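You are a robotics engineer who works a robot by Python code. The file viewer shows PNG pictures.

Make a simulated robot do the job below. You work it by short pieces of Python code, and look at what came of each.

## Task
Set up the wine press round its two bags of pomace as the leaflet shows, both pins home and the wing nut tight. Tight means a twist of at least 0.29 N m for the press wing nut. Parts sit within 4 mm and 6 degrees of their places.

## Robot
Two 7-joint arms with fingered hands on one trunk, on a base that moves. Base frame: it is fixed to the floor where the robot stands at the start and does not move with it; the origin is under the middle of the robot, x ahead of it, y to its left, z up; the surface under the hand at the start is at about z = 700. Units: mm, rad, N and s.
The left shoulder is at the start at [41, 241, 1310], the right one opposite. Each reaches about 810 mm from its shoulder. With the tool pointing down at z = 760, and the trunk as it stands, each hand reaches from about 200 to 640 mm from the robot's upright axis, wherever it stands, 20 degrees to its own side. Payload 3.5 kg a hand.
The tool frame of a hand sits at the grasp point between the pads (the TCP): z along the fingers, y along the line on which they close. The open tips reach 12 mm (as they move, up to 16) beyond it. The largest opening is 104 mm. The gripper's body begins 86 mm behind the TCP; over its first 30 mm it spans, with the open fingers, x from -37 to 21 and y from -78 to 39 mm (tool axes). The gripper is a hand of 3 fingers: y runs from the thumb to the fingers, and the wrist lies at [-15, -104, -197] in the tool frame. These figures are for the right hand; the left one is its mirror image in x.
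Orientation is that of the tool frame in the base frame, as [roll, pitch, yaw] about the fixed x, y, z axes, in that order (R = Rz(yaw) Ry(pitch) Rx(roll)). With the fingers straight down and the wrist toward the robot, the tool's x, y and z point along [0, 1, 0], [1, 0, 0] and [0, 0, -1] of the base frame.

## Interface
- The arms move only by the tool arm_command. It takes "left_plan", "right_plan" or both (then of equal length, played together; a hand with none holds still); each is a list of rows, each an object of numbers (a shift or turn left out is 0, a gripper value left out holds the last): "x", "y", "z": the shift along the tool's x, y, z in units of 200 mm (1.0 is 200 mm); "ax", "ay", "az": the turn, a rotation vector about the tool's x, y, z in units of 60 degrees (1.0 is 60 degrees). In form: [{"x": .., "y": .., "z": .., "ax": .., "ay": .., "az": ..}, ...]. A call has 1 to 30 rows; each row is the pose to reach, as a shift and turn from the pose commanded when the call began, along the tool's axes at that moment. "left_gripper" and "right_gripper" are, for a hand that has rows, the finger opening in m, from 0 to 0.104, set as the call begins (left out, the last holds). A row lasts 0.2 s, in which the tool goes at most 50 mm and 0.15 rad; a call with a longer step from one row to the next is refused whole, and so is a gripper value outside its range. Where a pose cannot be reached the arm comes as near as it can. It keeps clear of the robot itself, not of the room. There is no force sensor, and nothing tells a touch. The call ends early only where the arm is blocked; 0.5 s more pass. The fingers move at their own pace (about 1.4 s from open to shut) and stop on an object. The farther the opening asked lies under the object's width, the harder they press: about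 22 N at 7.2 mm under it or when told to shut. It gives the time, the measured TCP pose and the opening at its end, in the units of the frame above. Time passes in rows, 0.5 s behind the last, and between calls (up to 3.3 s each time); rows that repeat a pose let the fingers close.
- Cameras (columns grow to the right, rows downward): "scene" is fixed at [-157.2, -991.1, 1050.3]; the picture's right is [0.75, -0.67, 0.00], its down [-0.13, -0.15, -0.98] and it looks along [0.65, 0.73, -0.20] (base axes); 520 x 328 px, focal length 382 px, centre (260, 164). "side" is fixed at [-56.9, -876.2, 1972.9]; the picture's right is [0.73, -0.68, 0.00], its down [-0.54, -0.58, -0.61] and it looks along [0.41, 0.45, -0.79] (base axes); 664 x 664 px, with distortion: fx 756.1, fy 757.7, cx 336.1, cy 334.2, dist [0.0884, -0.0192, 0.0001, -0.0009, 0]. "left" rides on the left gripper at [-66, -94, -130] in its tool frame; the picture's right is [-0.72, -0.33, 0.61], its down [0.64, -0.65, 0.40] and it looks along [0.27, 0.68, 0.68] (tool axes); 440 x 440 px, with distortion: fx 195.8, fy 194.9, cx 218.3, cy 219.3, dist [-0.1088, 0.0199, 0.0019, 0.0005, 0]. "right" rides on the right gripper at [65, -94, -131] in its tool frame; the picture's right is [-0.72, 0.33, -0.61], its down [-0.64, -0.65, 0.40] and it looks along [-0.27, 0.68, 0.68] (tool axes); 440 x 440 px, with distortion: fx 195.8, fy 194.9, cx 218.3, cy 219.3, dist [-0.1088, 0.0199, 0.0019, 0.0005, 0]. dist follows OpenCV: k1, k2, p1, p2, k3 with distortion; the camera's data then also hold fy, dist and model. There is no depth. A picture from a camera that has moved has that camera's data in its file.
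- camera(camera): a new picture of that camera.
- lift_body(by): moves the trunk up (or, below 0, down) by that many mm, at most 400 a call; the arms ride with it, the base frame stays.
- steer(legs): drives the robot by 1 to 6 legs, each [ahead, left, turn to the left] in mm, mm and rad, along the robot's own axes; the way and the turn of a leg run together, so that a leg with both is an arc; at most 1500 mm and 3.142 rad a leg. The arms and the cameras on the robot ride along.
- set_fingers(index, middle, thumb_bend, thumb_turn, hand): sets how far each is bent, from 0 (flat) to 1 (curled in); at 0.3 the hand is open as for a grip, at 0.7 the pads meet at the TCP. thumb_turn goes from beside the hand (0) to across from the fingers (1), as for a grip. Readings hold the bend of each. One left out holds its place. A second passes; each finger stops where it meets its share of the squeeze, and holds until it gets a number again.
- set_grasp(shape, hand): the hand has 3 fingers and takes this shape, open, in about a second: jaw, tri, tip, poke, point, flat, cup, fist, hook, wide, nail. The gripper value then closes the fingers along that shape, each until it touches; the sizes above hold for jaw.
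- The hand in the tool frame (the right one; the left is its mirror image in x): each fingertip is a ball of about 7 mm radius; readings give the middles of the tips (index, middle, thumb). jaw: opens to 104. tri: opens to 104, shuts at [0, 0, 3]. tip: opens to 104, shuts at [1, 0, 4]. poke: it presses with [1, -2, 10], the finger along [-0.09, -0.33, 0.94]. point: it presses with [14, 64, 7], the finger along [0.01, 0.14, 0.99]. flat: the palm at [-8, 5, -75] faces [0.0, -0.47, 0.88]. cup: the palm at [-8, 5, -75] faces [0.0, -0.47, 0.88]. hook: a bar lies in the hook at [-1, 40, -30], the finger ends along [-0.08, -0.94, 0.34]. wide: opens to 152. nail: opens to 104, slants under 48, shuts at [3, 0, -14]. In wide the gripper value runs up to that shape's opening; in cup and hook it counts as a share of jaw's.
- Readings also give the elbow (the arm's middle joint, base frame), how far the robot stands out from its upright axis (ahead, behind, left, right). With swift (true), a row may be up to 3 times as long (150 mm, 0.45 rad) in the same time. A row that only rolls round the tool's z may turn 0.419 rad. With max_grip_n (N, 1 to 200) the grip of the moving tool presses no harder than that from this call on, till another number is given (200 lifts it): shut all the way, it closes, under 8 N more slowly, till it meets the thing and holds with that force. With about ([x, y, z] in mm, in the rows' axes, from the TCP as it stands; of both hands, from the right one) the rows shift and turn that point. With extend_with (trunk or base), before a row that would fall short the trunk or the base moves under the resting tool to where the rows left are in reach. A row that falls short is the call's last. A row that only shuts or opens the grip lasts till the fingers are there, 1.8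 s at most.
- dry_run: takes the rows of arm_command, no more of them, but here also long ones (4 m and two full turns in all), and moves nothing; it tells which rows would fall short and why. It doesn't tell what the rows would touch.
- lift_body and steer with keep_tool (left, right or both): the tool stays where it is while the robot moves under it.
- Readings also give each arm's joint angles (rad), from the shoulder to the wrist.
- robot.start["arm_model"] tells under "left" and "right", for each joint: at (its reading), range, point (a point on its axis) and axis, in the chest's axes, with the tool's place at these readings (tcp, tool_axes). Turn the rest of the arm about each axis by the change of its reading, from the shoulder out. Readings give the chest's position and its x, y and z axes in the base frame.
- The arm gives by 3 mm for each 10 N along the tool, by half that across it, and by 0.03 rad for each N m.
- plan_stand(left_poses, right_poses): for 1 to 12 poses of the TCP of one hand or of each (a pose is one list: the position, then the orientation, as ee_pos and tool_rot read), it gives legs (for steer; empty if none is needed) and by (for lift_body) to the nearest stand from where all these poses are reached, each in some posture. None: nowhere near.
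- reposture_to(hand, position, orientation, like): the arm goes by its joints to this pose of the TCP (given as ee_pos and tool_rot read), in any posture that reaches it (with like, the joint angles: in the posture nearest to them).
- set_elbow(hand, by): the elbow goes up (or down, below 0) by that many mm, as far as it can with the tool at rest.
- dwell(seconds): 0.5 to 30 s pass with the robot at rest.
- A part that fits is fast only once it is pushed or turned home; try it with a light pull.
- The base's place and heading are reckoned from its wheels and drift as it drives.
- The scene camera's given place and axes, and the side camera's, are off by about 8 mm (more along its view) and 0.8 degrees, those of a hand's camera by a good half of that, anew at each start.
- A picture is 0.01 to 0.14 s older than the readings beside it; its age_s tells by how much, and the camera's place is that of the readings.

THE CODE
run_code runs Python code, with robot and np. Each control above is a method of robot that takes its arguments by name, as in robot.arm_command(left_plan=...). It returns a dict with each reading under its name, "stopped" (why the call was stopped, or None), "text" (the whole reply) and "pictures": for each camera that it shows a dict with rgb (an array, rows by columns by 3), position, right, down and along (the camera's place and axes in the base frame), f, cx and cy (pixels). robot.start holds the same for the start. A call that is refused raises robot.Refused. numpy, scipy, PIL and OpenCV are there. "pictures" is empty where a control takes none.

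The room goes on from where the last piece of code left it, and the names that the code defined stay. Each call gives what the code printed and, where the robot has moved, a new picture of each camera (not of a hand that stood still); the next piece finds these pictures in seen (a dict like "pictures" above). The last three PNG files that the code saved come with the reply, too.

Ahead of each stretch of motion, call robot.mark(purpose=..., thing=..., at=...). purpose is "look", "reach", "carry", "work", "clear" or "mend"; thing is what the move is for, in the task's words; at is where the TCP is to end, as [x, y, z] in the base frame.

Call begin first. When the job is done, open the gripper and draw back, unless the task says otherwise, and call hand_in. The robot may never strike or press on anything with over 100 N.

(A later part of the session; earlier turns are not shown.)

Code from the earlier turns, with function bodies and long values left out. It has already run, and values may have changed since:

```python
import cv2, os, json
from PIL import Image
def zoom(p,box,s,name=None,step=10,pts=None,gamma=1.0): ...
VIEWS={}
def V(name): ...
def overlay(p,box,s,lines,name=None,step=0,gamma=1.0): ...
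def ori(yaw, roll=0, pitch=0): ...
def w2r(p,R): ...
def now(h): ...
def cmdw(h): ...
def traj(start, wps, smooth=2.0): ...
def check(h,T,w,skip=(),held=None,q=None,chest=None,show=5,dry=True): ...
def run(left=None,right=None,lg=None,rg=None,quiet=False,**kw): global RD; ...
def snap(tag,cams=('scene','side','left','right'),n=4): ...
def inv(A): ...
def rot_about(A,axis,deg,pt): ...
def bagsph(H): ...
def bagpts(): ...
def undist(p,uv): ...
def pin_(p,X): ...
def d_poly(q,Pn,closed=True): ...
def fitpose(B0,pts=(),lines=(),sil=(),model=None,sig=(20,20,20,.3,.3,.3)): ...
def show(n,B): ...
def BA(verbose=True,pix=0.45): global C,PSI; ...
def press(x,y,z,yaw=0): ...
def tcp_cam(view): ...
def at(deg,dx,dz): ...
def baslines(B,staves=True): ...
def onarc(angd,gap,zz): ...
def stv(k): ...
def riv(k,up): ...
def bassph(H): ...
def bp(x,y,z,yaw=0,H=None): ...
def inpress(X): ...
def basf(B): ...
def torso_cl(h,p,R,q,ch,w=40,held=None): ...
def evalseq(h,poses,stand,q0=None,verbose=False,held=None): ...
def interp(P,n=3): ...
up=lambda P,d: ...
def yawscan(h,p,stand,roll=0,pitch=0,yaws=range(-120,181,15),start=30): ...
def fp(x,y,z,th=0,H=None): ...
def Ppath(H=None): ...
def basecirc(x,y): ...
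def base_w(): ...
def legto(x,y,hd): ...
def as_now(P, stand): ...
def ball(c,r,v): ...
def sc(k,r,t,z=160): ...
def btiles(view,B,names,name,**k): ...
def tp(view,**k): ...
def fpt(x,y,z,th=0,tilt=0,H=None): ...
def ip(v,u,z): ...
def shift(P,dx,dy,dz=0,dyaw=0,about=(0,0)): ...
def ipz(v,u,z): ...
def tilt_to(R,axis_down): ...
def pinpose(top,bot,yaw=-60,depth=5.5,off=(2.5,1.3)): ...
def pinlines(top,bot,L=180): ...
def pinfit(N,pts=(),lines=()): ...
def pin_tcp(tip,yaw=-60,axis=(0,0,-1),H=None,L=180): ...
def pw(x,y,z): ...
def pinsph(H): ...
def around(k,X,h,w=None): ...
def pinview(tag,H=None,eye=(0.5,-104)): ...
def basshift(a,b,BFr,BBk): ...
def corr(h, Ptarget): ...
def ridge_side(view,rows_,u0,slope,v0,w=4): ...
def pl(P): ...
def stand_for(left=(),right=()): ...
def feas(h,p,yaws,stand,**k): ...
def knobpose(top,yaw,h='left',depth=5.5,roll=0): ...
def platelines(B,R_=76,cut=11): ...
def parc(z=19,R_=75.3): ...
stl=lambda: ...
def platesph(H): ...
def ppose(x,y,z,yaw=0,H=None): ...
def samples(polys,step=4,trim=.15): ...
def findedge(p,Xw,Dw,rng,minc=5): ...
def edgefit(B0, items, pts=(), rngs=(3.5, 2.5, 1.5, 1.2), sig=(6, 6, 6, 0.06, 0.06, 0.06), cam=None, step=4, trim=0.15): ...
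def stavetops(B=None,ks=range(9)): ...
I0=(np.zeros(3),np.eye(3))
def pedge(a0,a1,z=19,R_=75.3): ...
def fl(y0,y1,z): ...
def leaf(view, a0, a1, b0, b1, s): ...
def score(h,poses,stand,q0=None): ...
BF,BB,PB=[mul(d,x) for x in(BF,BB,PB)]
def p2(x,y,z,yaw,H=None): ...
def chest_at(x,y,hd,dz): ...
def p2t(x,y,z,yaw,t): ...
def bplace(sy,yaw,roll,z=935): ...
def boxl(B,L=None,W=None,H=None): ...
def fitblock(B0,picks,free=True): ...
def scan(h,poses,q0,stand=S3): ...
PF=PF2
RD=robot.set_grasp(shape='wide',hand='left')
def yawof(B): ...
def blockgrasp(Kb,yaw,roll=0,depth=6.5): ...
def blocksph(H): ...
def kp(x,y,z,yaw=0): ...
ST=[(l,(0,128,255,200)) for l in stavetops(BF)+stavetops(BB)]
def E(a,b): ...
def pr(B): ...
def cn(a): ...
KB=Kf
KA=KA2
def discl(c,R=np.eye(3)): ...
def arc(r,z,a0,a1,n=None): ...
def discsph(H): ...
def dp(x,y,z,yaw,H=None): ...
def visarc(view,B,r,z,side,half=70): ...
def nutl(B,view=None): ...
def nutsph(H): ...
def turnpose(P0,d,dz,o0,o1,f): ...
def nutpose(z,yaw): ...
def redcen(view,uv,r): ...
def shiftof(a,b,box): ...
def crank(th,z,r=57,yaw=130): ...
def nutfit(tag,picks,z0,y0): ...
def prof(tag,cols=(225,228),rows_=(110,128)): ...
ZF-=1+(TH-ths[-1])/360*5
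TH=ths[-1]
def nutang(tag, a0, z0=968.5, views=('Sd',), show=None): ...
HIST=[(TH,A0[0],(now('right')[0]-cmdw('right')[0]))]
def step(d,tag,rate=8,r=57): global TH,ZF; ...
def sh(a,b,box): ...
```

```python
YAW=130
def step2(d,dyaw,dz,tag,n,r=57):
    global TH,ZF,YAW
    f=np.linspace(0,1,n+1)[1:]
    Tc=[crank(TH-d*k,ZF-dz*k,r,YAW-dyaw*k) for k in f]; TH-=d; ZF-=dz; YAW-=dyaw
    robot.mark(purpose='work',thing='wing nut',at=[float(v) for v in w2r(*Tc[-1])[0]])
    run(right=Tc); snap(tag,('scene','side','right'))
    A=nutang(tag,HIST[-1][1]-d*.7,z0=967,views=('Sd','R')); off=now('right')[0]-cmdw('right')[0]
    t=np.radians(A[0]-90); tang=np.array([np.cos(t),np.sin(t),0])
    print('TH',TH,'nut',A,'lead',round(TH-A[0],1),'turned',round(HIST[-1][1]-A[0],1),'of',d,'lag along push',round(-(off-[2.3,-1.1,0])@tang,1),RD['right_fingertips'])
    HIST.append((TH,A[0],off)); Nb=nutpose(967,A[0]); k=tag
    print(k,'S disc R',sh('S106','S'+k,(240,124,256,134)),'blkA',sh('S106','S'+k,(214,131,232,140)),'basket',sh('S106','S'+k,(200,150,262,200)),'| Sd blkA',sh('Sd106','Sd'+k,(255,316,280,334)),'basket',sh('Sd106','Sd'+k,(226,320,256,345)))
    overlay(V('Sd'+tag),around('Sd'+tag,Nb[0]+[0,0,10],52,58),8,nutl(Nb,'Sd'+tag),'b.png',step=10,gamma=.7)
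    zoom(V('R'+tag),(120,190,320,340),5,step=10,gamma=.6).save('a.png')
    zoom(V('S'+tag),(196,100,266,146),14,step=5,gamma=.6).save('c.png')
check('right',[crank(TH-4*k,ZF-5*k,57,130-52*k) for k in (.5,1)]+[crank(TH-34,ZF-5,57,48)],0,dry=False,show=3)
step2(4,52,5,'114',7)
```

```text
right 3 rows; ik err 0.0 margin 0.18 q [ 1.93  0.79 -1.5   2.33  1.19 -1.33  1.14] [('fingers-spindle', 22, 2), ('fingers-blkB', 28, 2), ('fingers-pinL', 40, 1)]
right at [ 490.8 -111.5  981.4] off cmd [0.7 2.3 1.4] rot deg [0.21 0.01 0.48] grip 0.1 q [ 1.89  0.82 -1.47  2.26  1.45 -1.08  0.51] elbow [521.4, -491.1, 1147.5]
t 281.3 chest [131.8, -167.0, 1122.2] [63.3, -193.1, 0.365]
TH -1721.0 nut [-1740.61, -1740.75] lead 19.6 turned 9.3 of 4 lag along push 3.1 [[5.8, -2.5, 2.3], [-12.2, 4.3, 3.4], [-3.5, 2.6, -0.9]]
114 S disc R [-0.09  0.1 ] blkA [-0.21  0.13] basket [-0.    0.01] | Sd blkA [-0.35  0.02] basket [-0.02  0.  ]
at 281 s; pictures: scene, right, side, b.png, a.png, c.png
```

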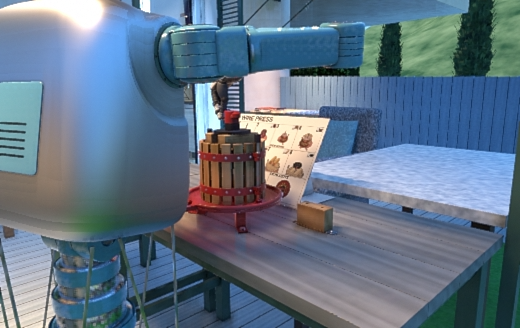

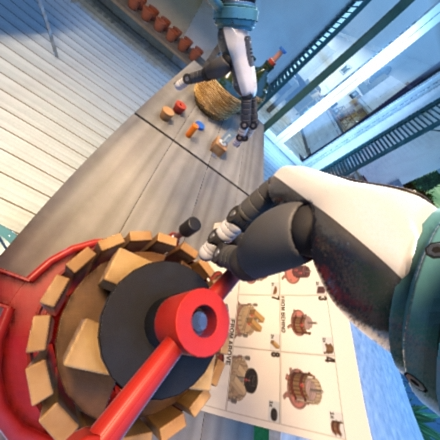

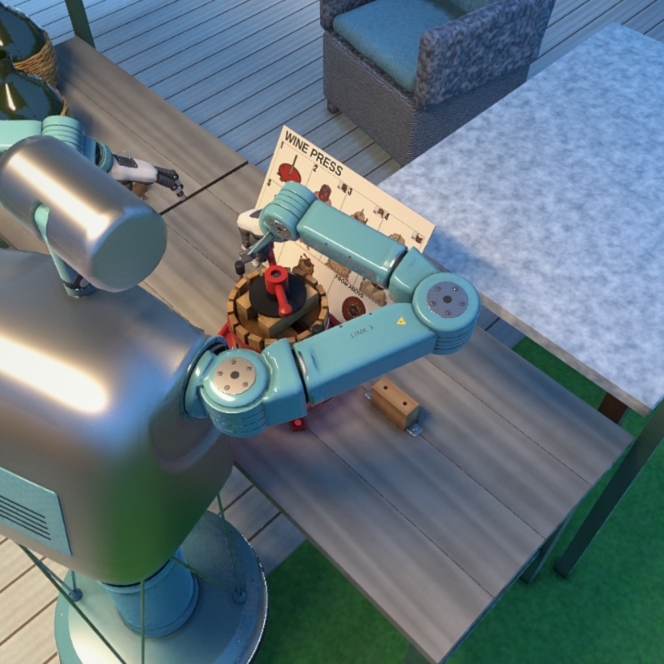

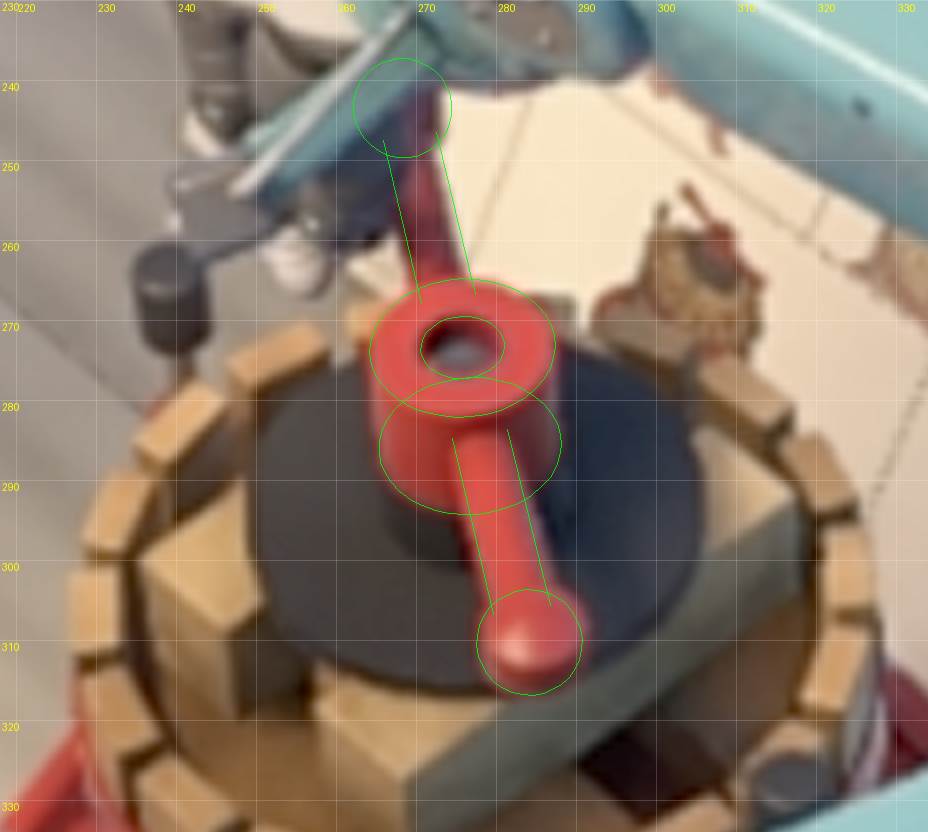

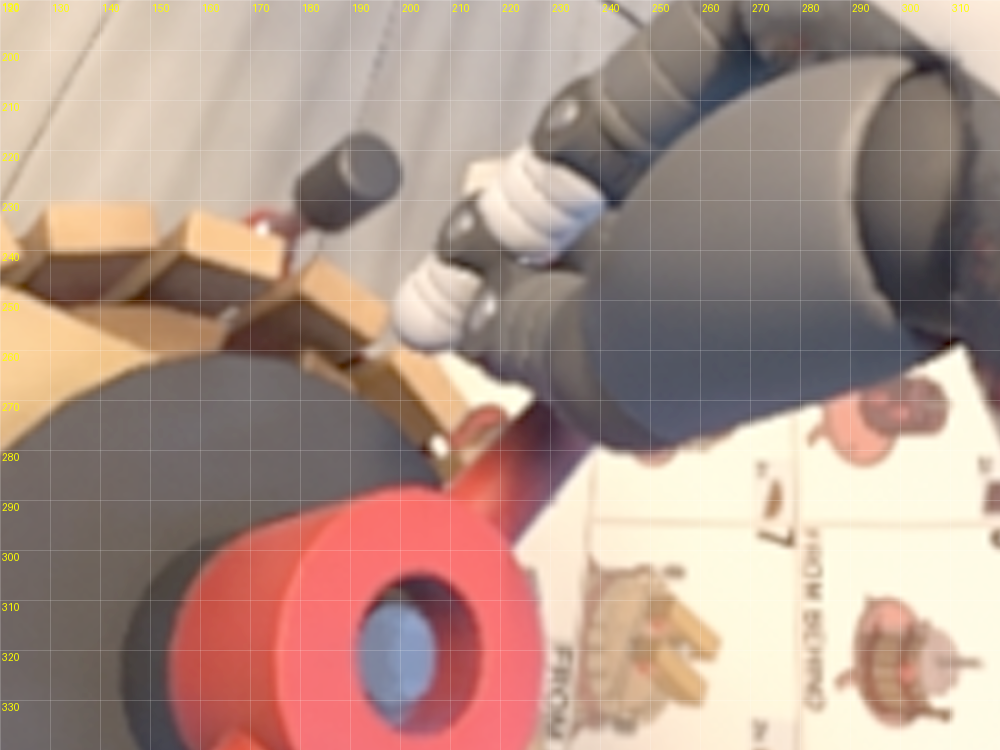

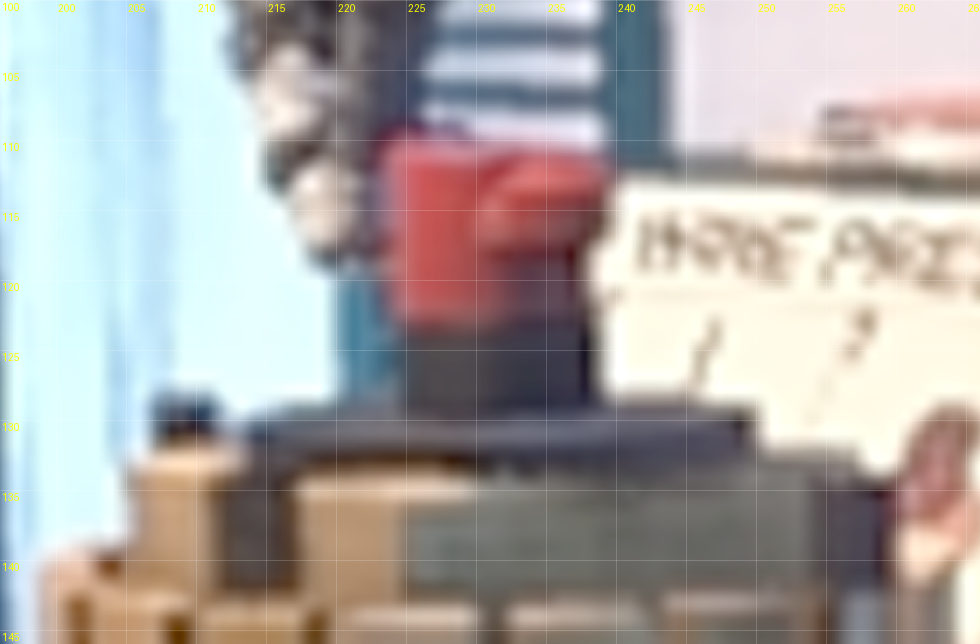

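```python
step2(7,6,0,'115',3)
```

```text
right at [ 495.3 -112.7  980.1] off cmd [-1.4  2.6  0.1] rot deg [ 0.39 -0.    0.86] grip 0.1 q [ 1.89  0.82 -1.47  2.28  1.38 -1.11  0.64] elbow [520.8, -492.2, 1150.3]
t 282.1 chest [131.7, -167.0, 1122.3] [63.3, -193.1, 0.365]
TH -1728.0 nut [-1744.89, -1745.15] lead 16.9 turned 4.3 of 7 lag along push 5.2 [[5.8, -2.5, 2.3], [-12.2, 4.3, 3.4], [-3.5, 2.6, -0.9]]
115 S disc R [-0.1   0.13] blkA [-0.2   0.18] basket [0. 0.] | Sd blkA [-0.46  0.03] basket [-0.01  0.  ]
at 282 s; pictures: scene, right, side, b.png, a.png, c.png
```

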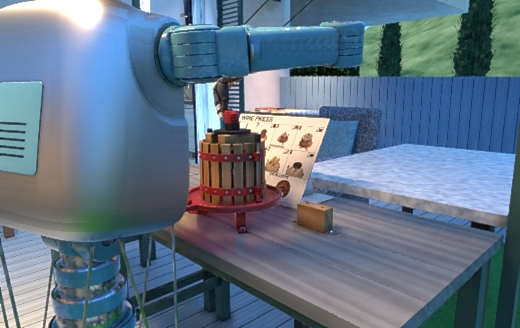

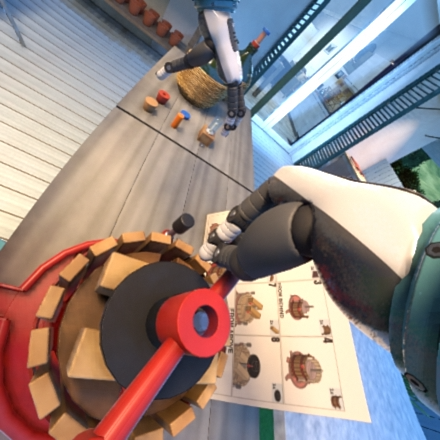

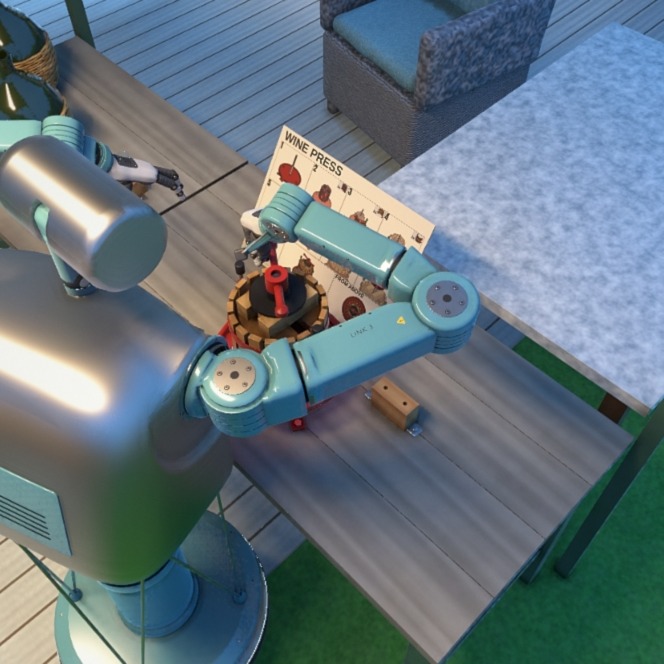

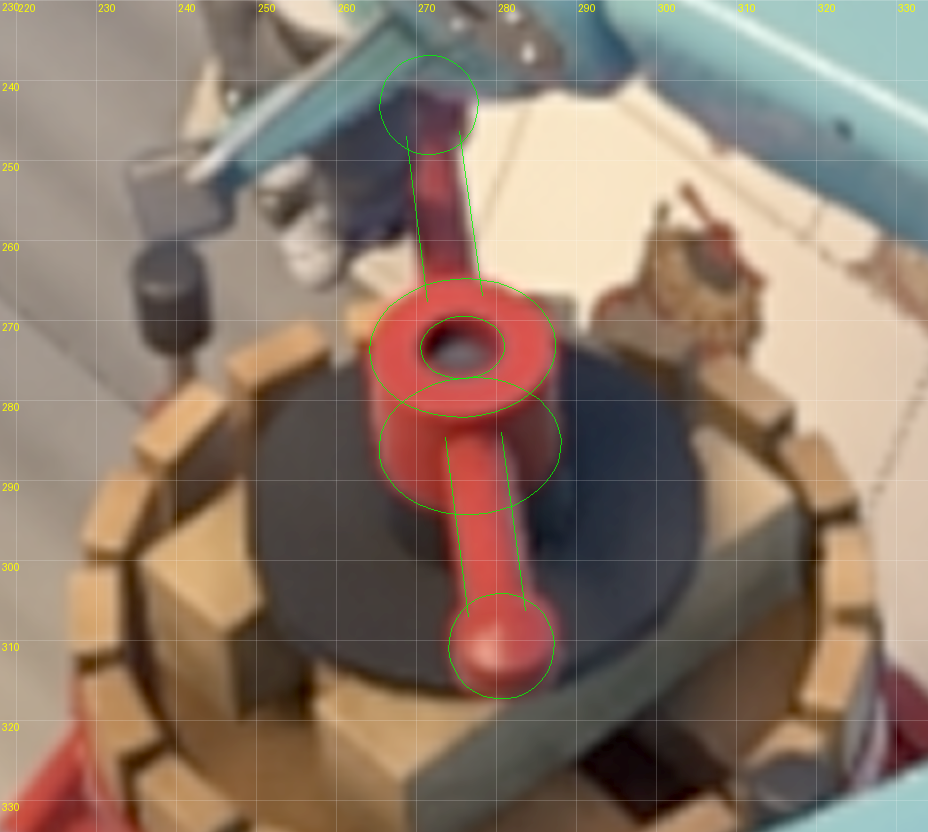

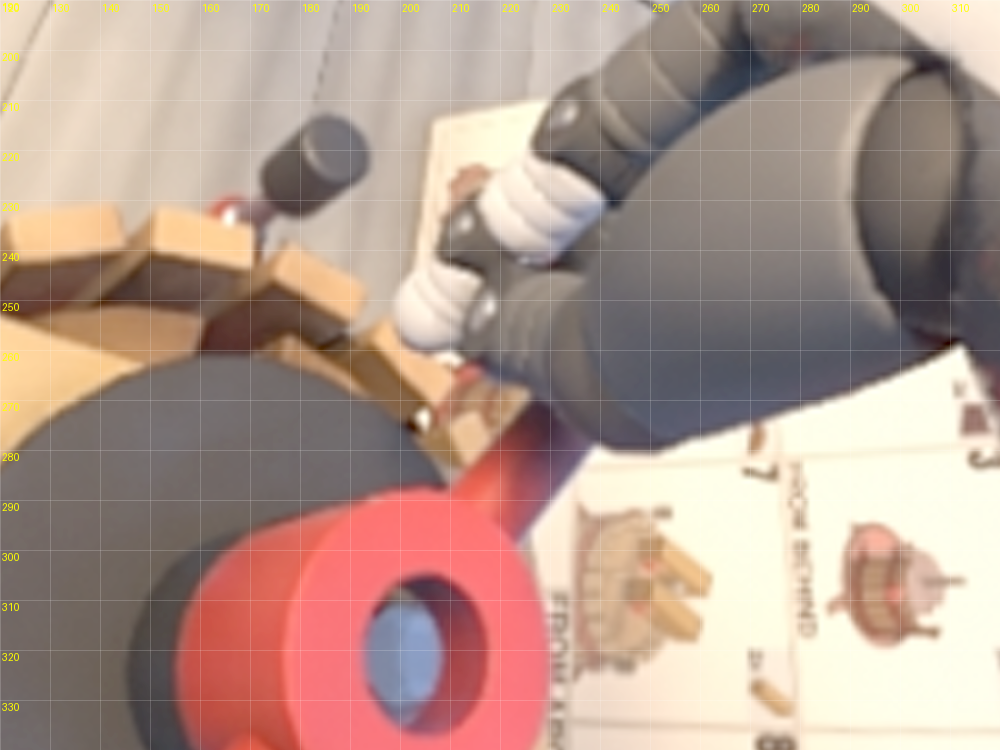

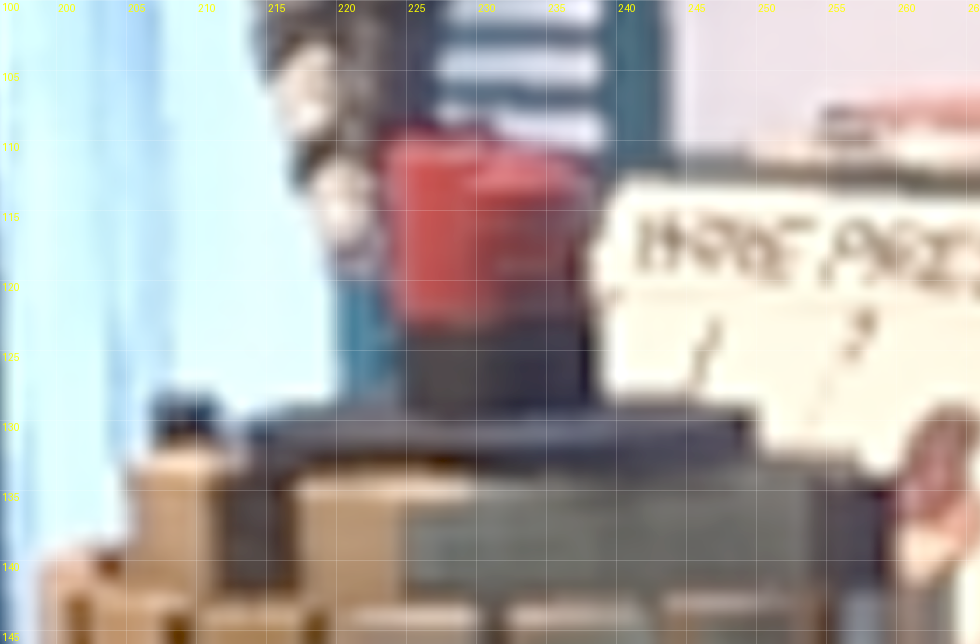

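```python
Tb=[crank(TH+5,ZF,57,YAW+3),crank(TH+11,ZF,58,YAW+6),crank(TH+17,ZF+4,59,YAW+9)]
Pu=crank(TH+22,ZF+62,62,YAW+20)
T=Tb+traj(Tb[-1],[(*Pu,22)],1)
robot.mark(purpose='clear',thing='wing nut',at=[float(v) for v in w2r(*Pu)[0]])
run(right=T); snap('116',('scene','side','right'))
print('nut',nutang('116',HIST[-1][1],z0=967,views=('Sd','R')),'before',HIST[-1][1])
Pend=(np.array([540,-420,1000.]),ori(75))
Te=traj(cmdw('right'),[(pw(25,-60,1075),ori(90)),Pend],2)
check('right',Te,80,skip=('bagF','bagB'),show=4,dry=False)
k='116';print(k,'S disc R',sh('S106','S'+k,(240,124,256,134)),'blkA',sh('S106','S'+k,(214,131,232,140)),'| Sd blkA',sh('Sd106','Sd'+k,(255,316,280,334)),'basket',sh('Sd106','Sd'+k,(226,320,256,345)))
```

```text
right at [ 476.5 -108.3 1042.6] off cmd [1.1 0.1 0.6] rot deg [-0.03 -0.17 -0.33] grip 0.1 q [ 1.98  0.78 -1.35  2.14  1.77 -1.16  0.2 ] elbow [521.2, -481.9, 1170.0]
t 283.8 chest [133.4, -167.3, 1120.7] [63.4, -193.1, 0.365]
nut [-1744.19, -1743.61] before -1744.89
right 11 rows; ik err 0.0 margin 0.29 q [ 1.72  1.82 -1.23  2.16  2.1  -1.26 -0.6 ] [('fingers-spindle', 42, 0), ('fingers-pinR', 86, 7), ('fingers-pinL', 91, 0), ('fingers-blkB', 94, 0)]
116 S disc R [-0.08  0.14] blkA [-0.23  0.16] | Sd blkA [-0.42  0.05] basket [0.   0.02]
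at 284 s; pictures: scene, right, side
```

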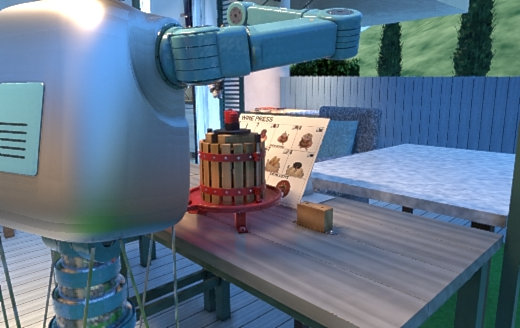

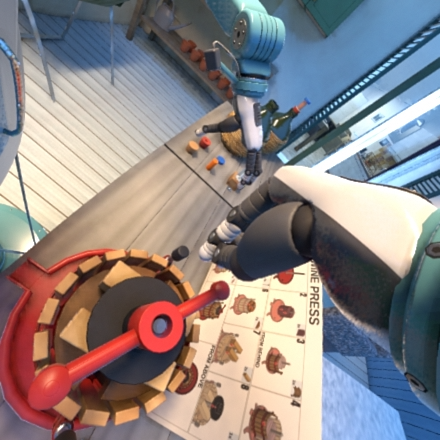

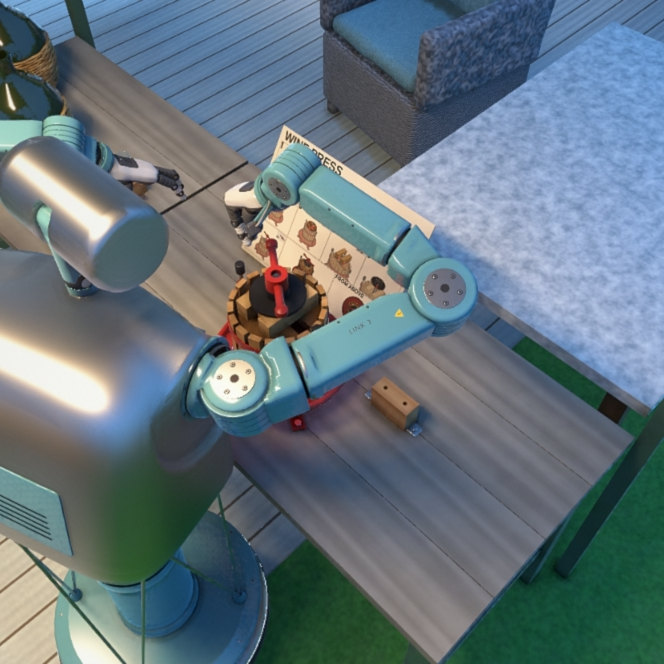

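```python
edgefit(I0,[('R116',stavetops(BB,range(0,3))+stavetops(BF,range(0,9)))],cam='R116',sig=(2,2,2,.006,.006,.006))
DBn=(pw(.5,0,940),np.eye(3))
L=boxl(KA)+boxl(KB)+[(l,(255,0,0,220)) for l in platelines(PF,75.3)+platelines(PB,75.3)]+ST+[(l,(255,255,0,200)) for l in discl(*DBn)[:2]]
overlay(V('R116'),(20,230,230,440),5,L,'a.png',gamma=.6)
overlay(V('Sd116'),(222,250,332,360),9,L,'b.png',gamma=.6)
snap('116',('left',)); zoom(V('L116'),(320,10,440,200),5,gamma=.7).save('c.png')
```

```text
edgefit n 89 med 0.2 x [-0.9 -0.9 -0.2] [ 0.05 -0.11  0.01]
at 284 s; pictures: a.png, b.png, c.png
```

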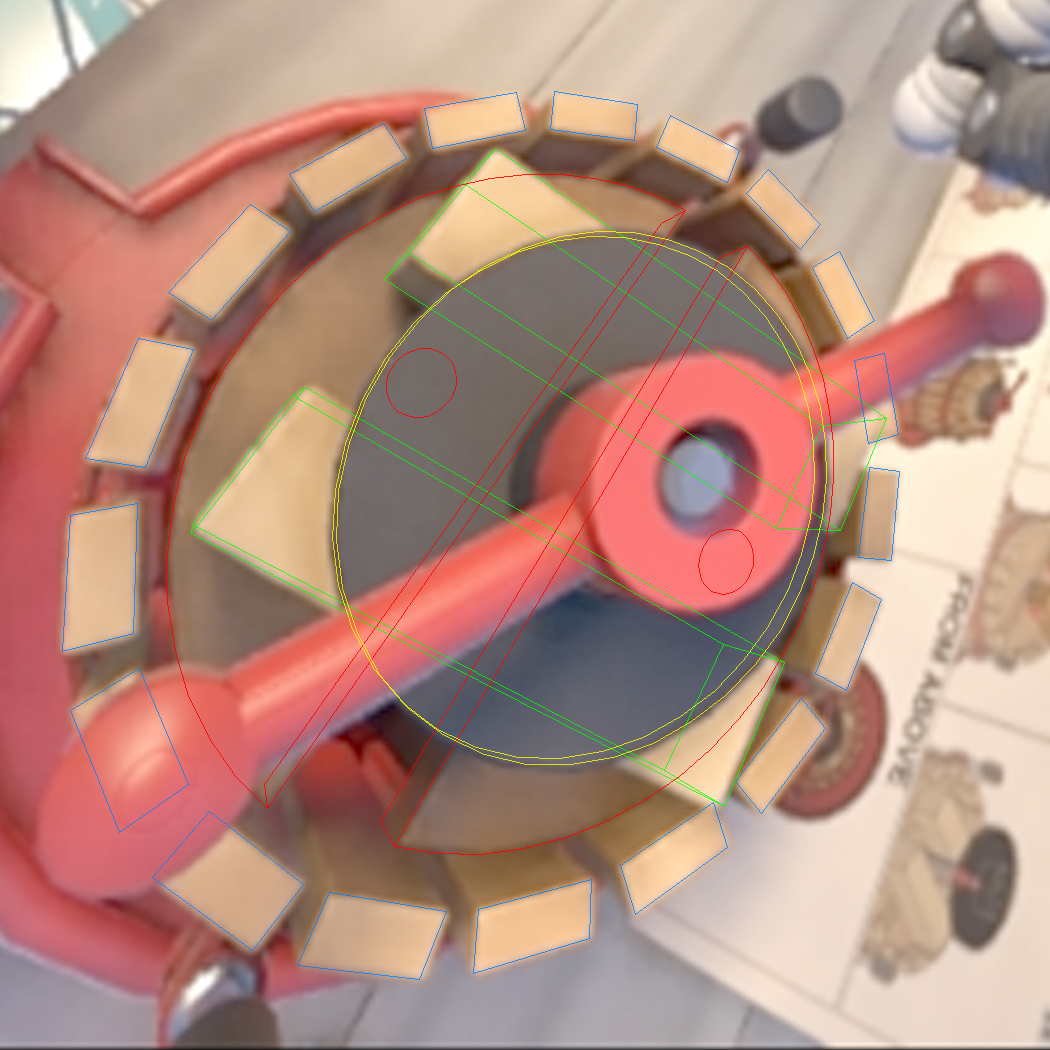

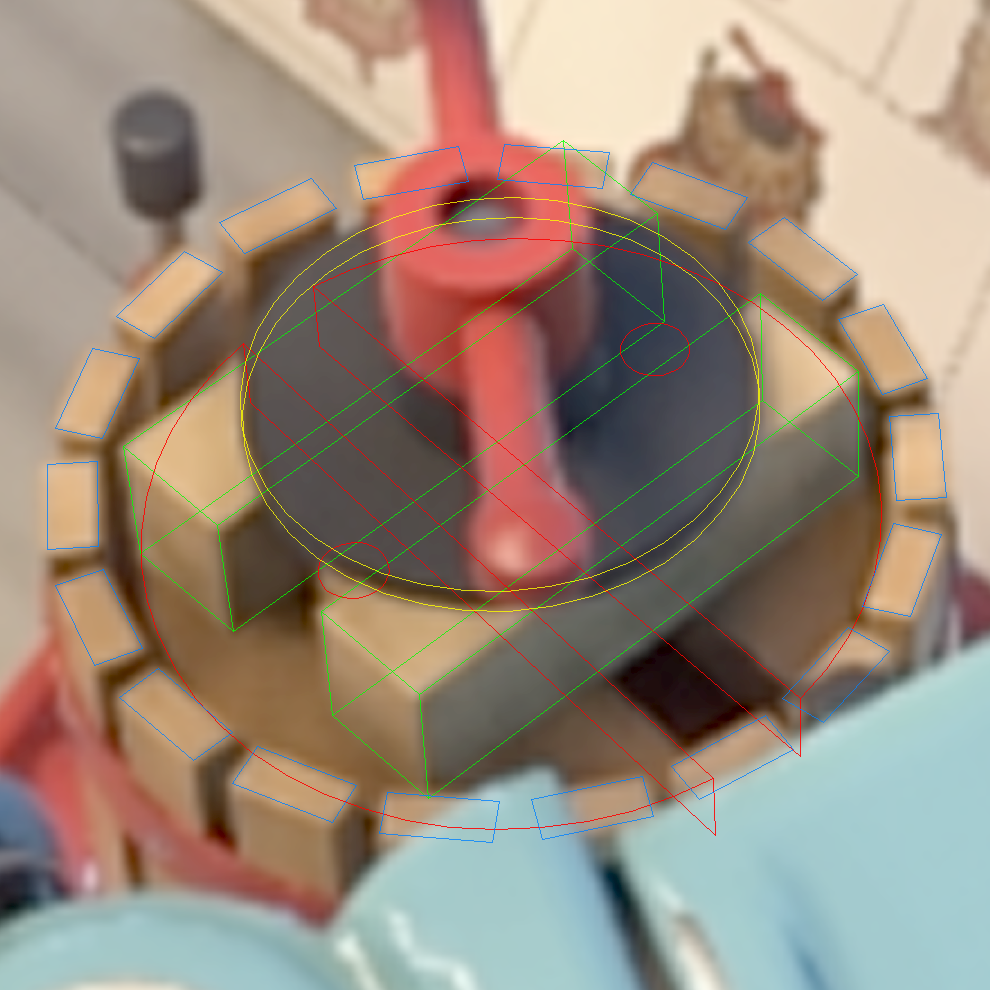

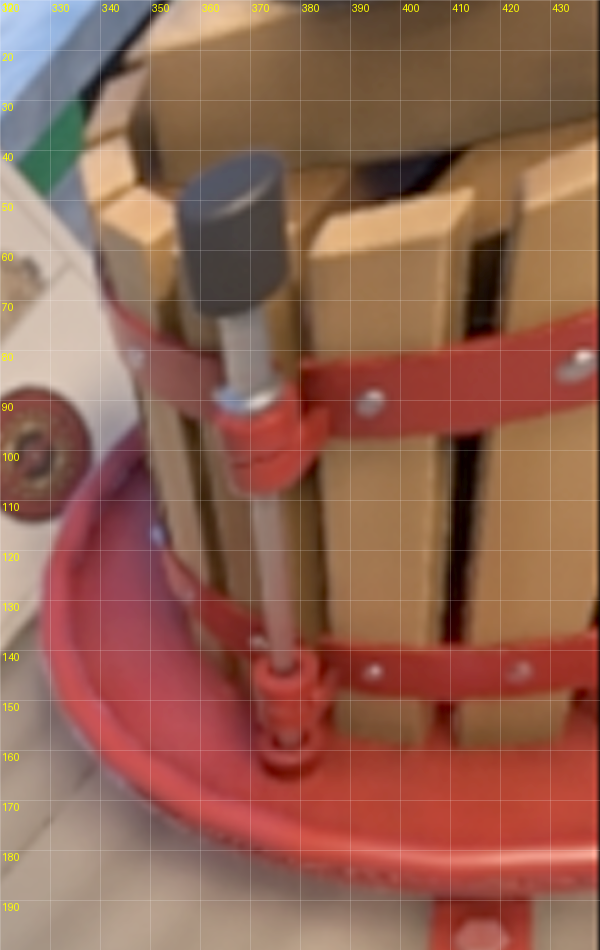

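```python
Pend=(np.array([590,-440,960.]),ori(70))
Te=traj(cmdw('right'),[(pw(25,-60,1075),ori(92)),(np.array([550,-340,1050]),ori(80)),Pend],2)
check('right',Te,80,skip=('bagF','bagB'),show=4,dry=False)
robot.mark(purpose='clear',thing='wing nut',at=[float(v) for v in w2r(*Pend)[0]])
run(right=Te,rg=80); snap('117',('scene','side','right'))
print('nut',nutang('117',HIST[-1][1],z0=967,views=('Sd',)))
zoom(V('S117'),(180,95,300,240),7,gamma=.7).save('a.png')
zoom(V('R117'),around('R117',pw(0,-60,860),95,95),5,gamma=.7).save('b.png')
k0=[k for k in VIEWS if k.startswith('Sd')][0]; print(k0)
W=Image.new('RGB',(1328,664)); W.paste(Image.fromarray(V(k0)['rgb'].astype(np.uint8)),(0,0)); W.paste(Image.fromarray(V('Sd117')['rgb'].astype(np.uint8)),(664,0)); W.save('c.png')
```

```text
right 12 rows; ik err 0.0 margin 0.34 q [ 1.63  1.77 -1.31  2.    2.04 -1.14 -0.68] [('fingers-spindle', 42, 0), ('fingers-pinL', 91, 0), ('fingers-blkB', 94, 0), ('fingers-blkA', 95, 0)]
right at [ 592.5 -440.7  958.3] off cmd [ 2.5 -0.7 -1.7] rot deg [0.11 0.2  0.11] grip 78.8 q [ 1.72  1.76 -1.38  1.99  2.03 -1.17 -0.68] elbow [324.0, -677.7, 1120.8]
t 286.7 chest [134.7, -167.7, 1117.9] [63.3, -193.1, 0.365]
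nut [-1744.66]
Sd
at 287 s; pictures: scene, right, side, a.png, b.png, c.png
```

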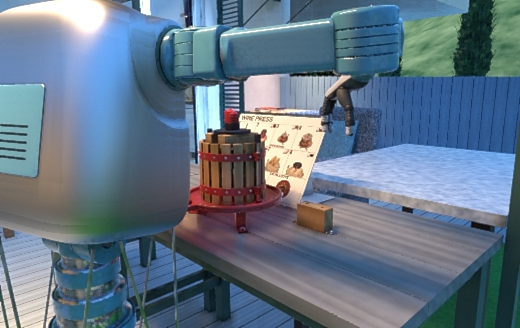

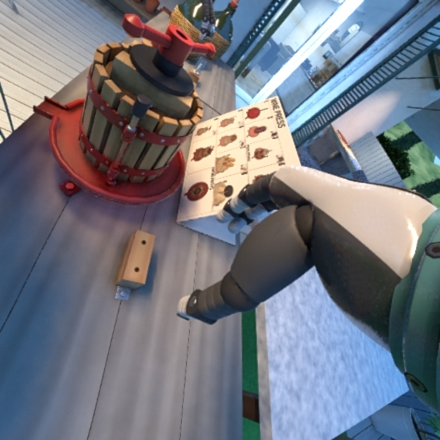

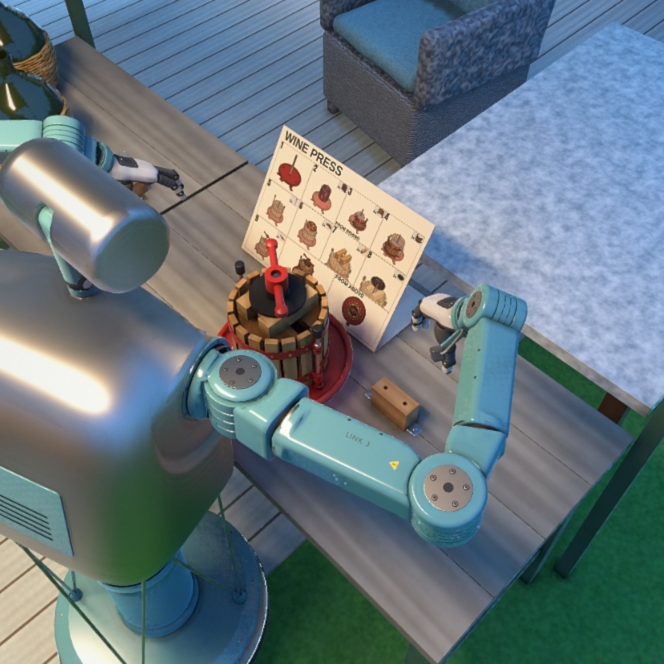

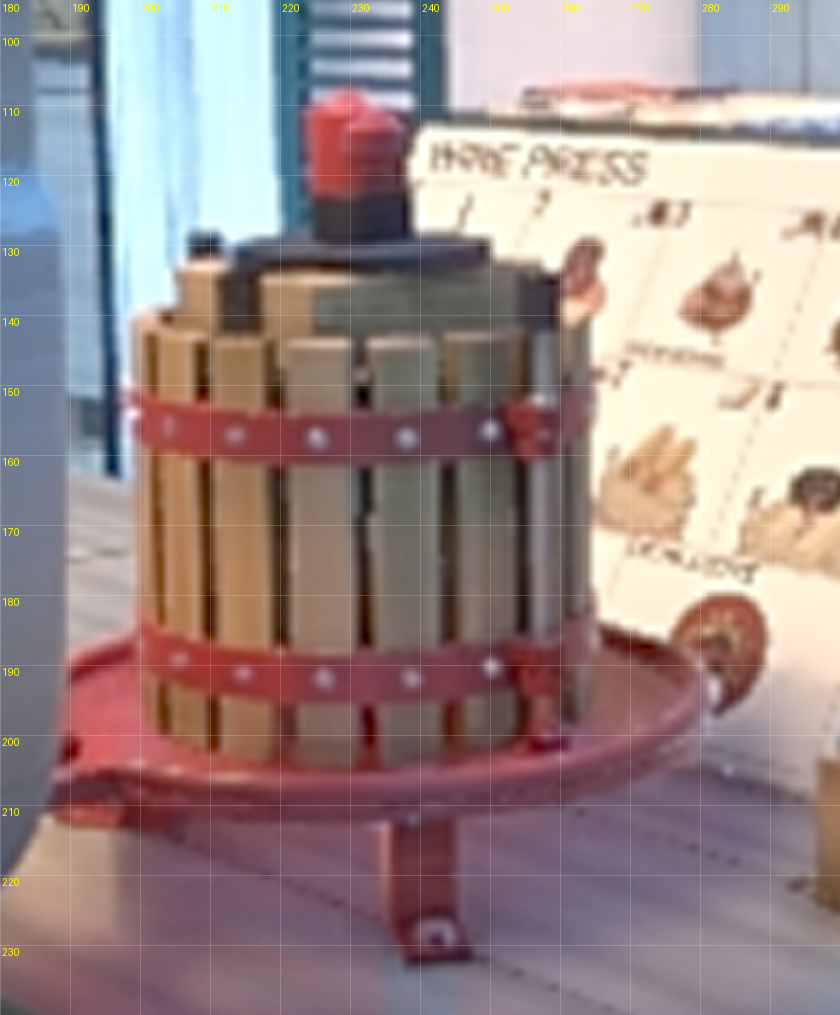

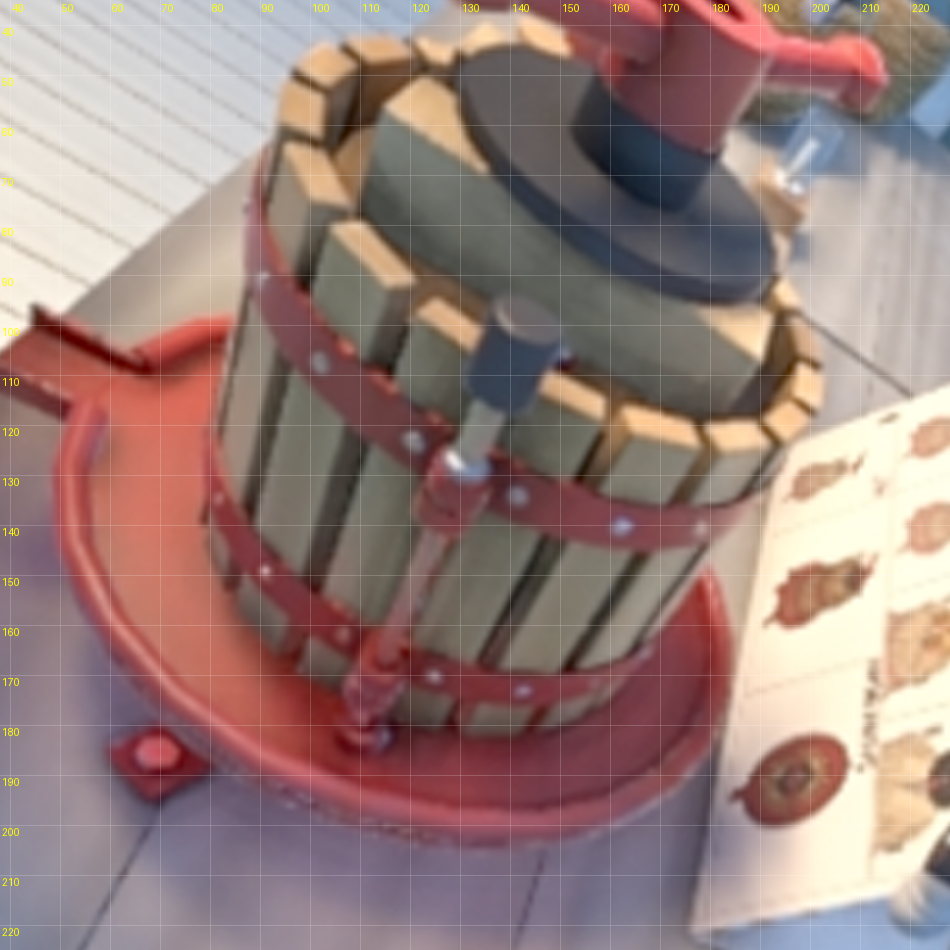

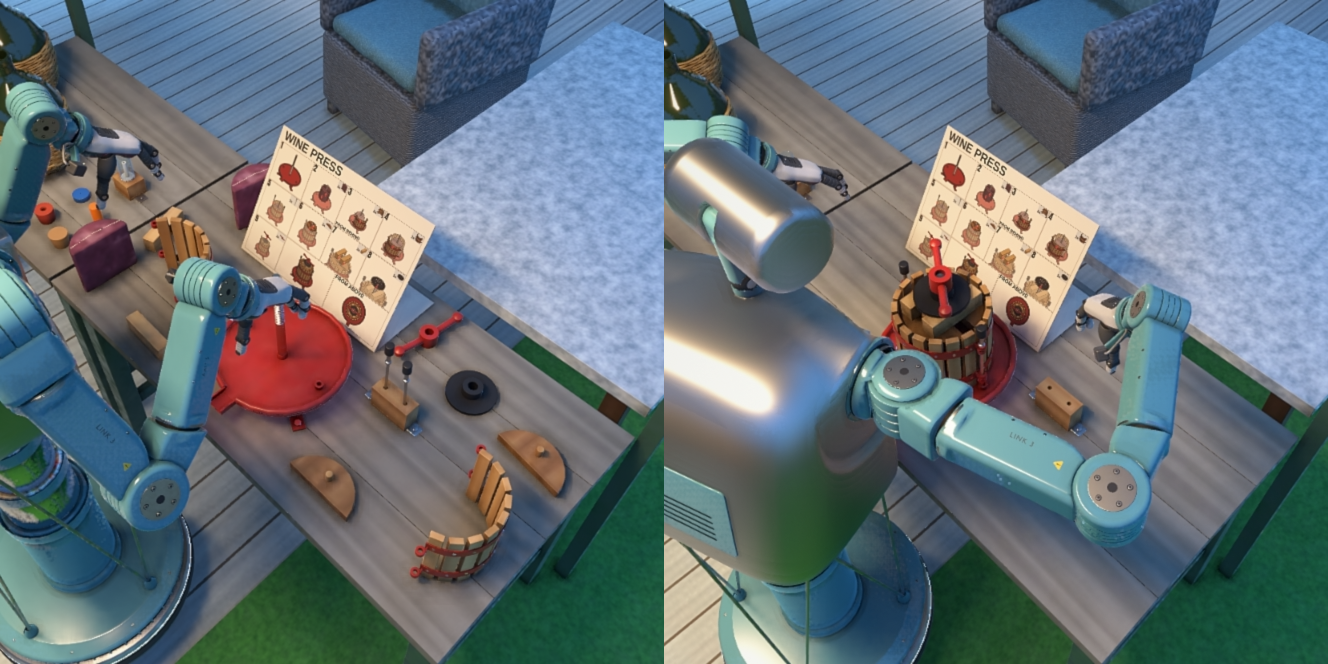

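Request:
hand_in()

```text
Handed in.
```

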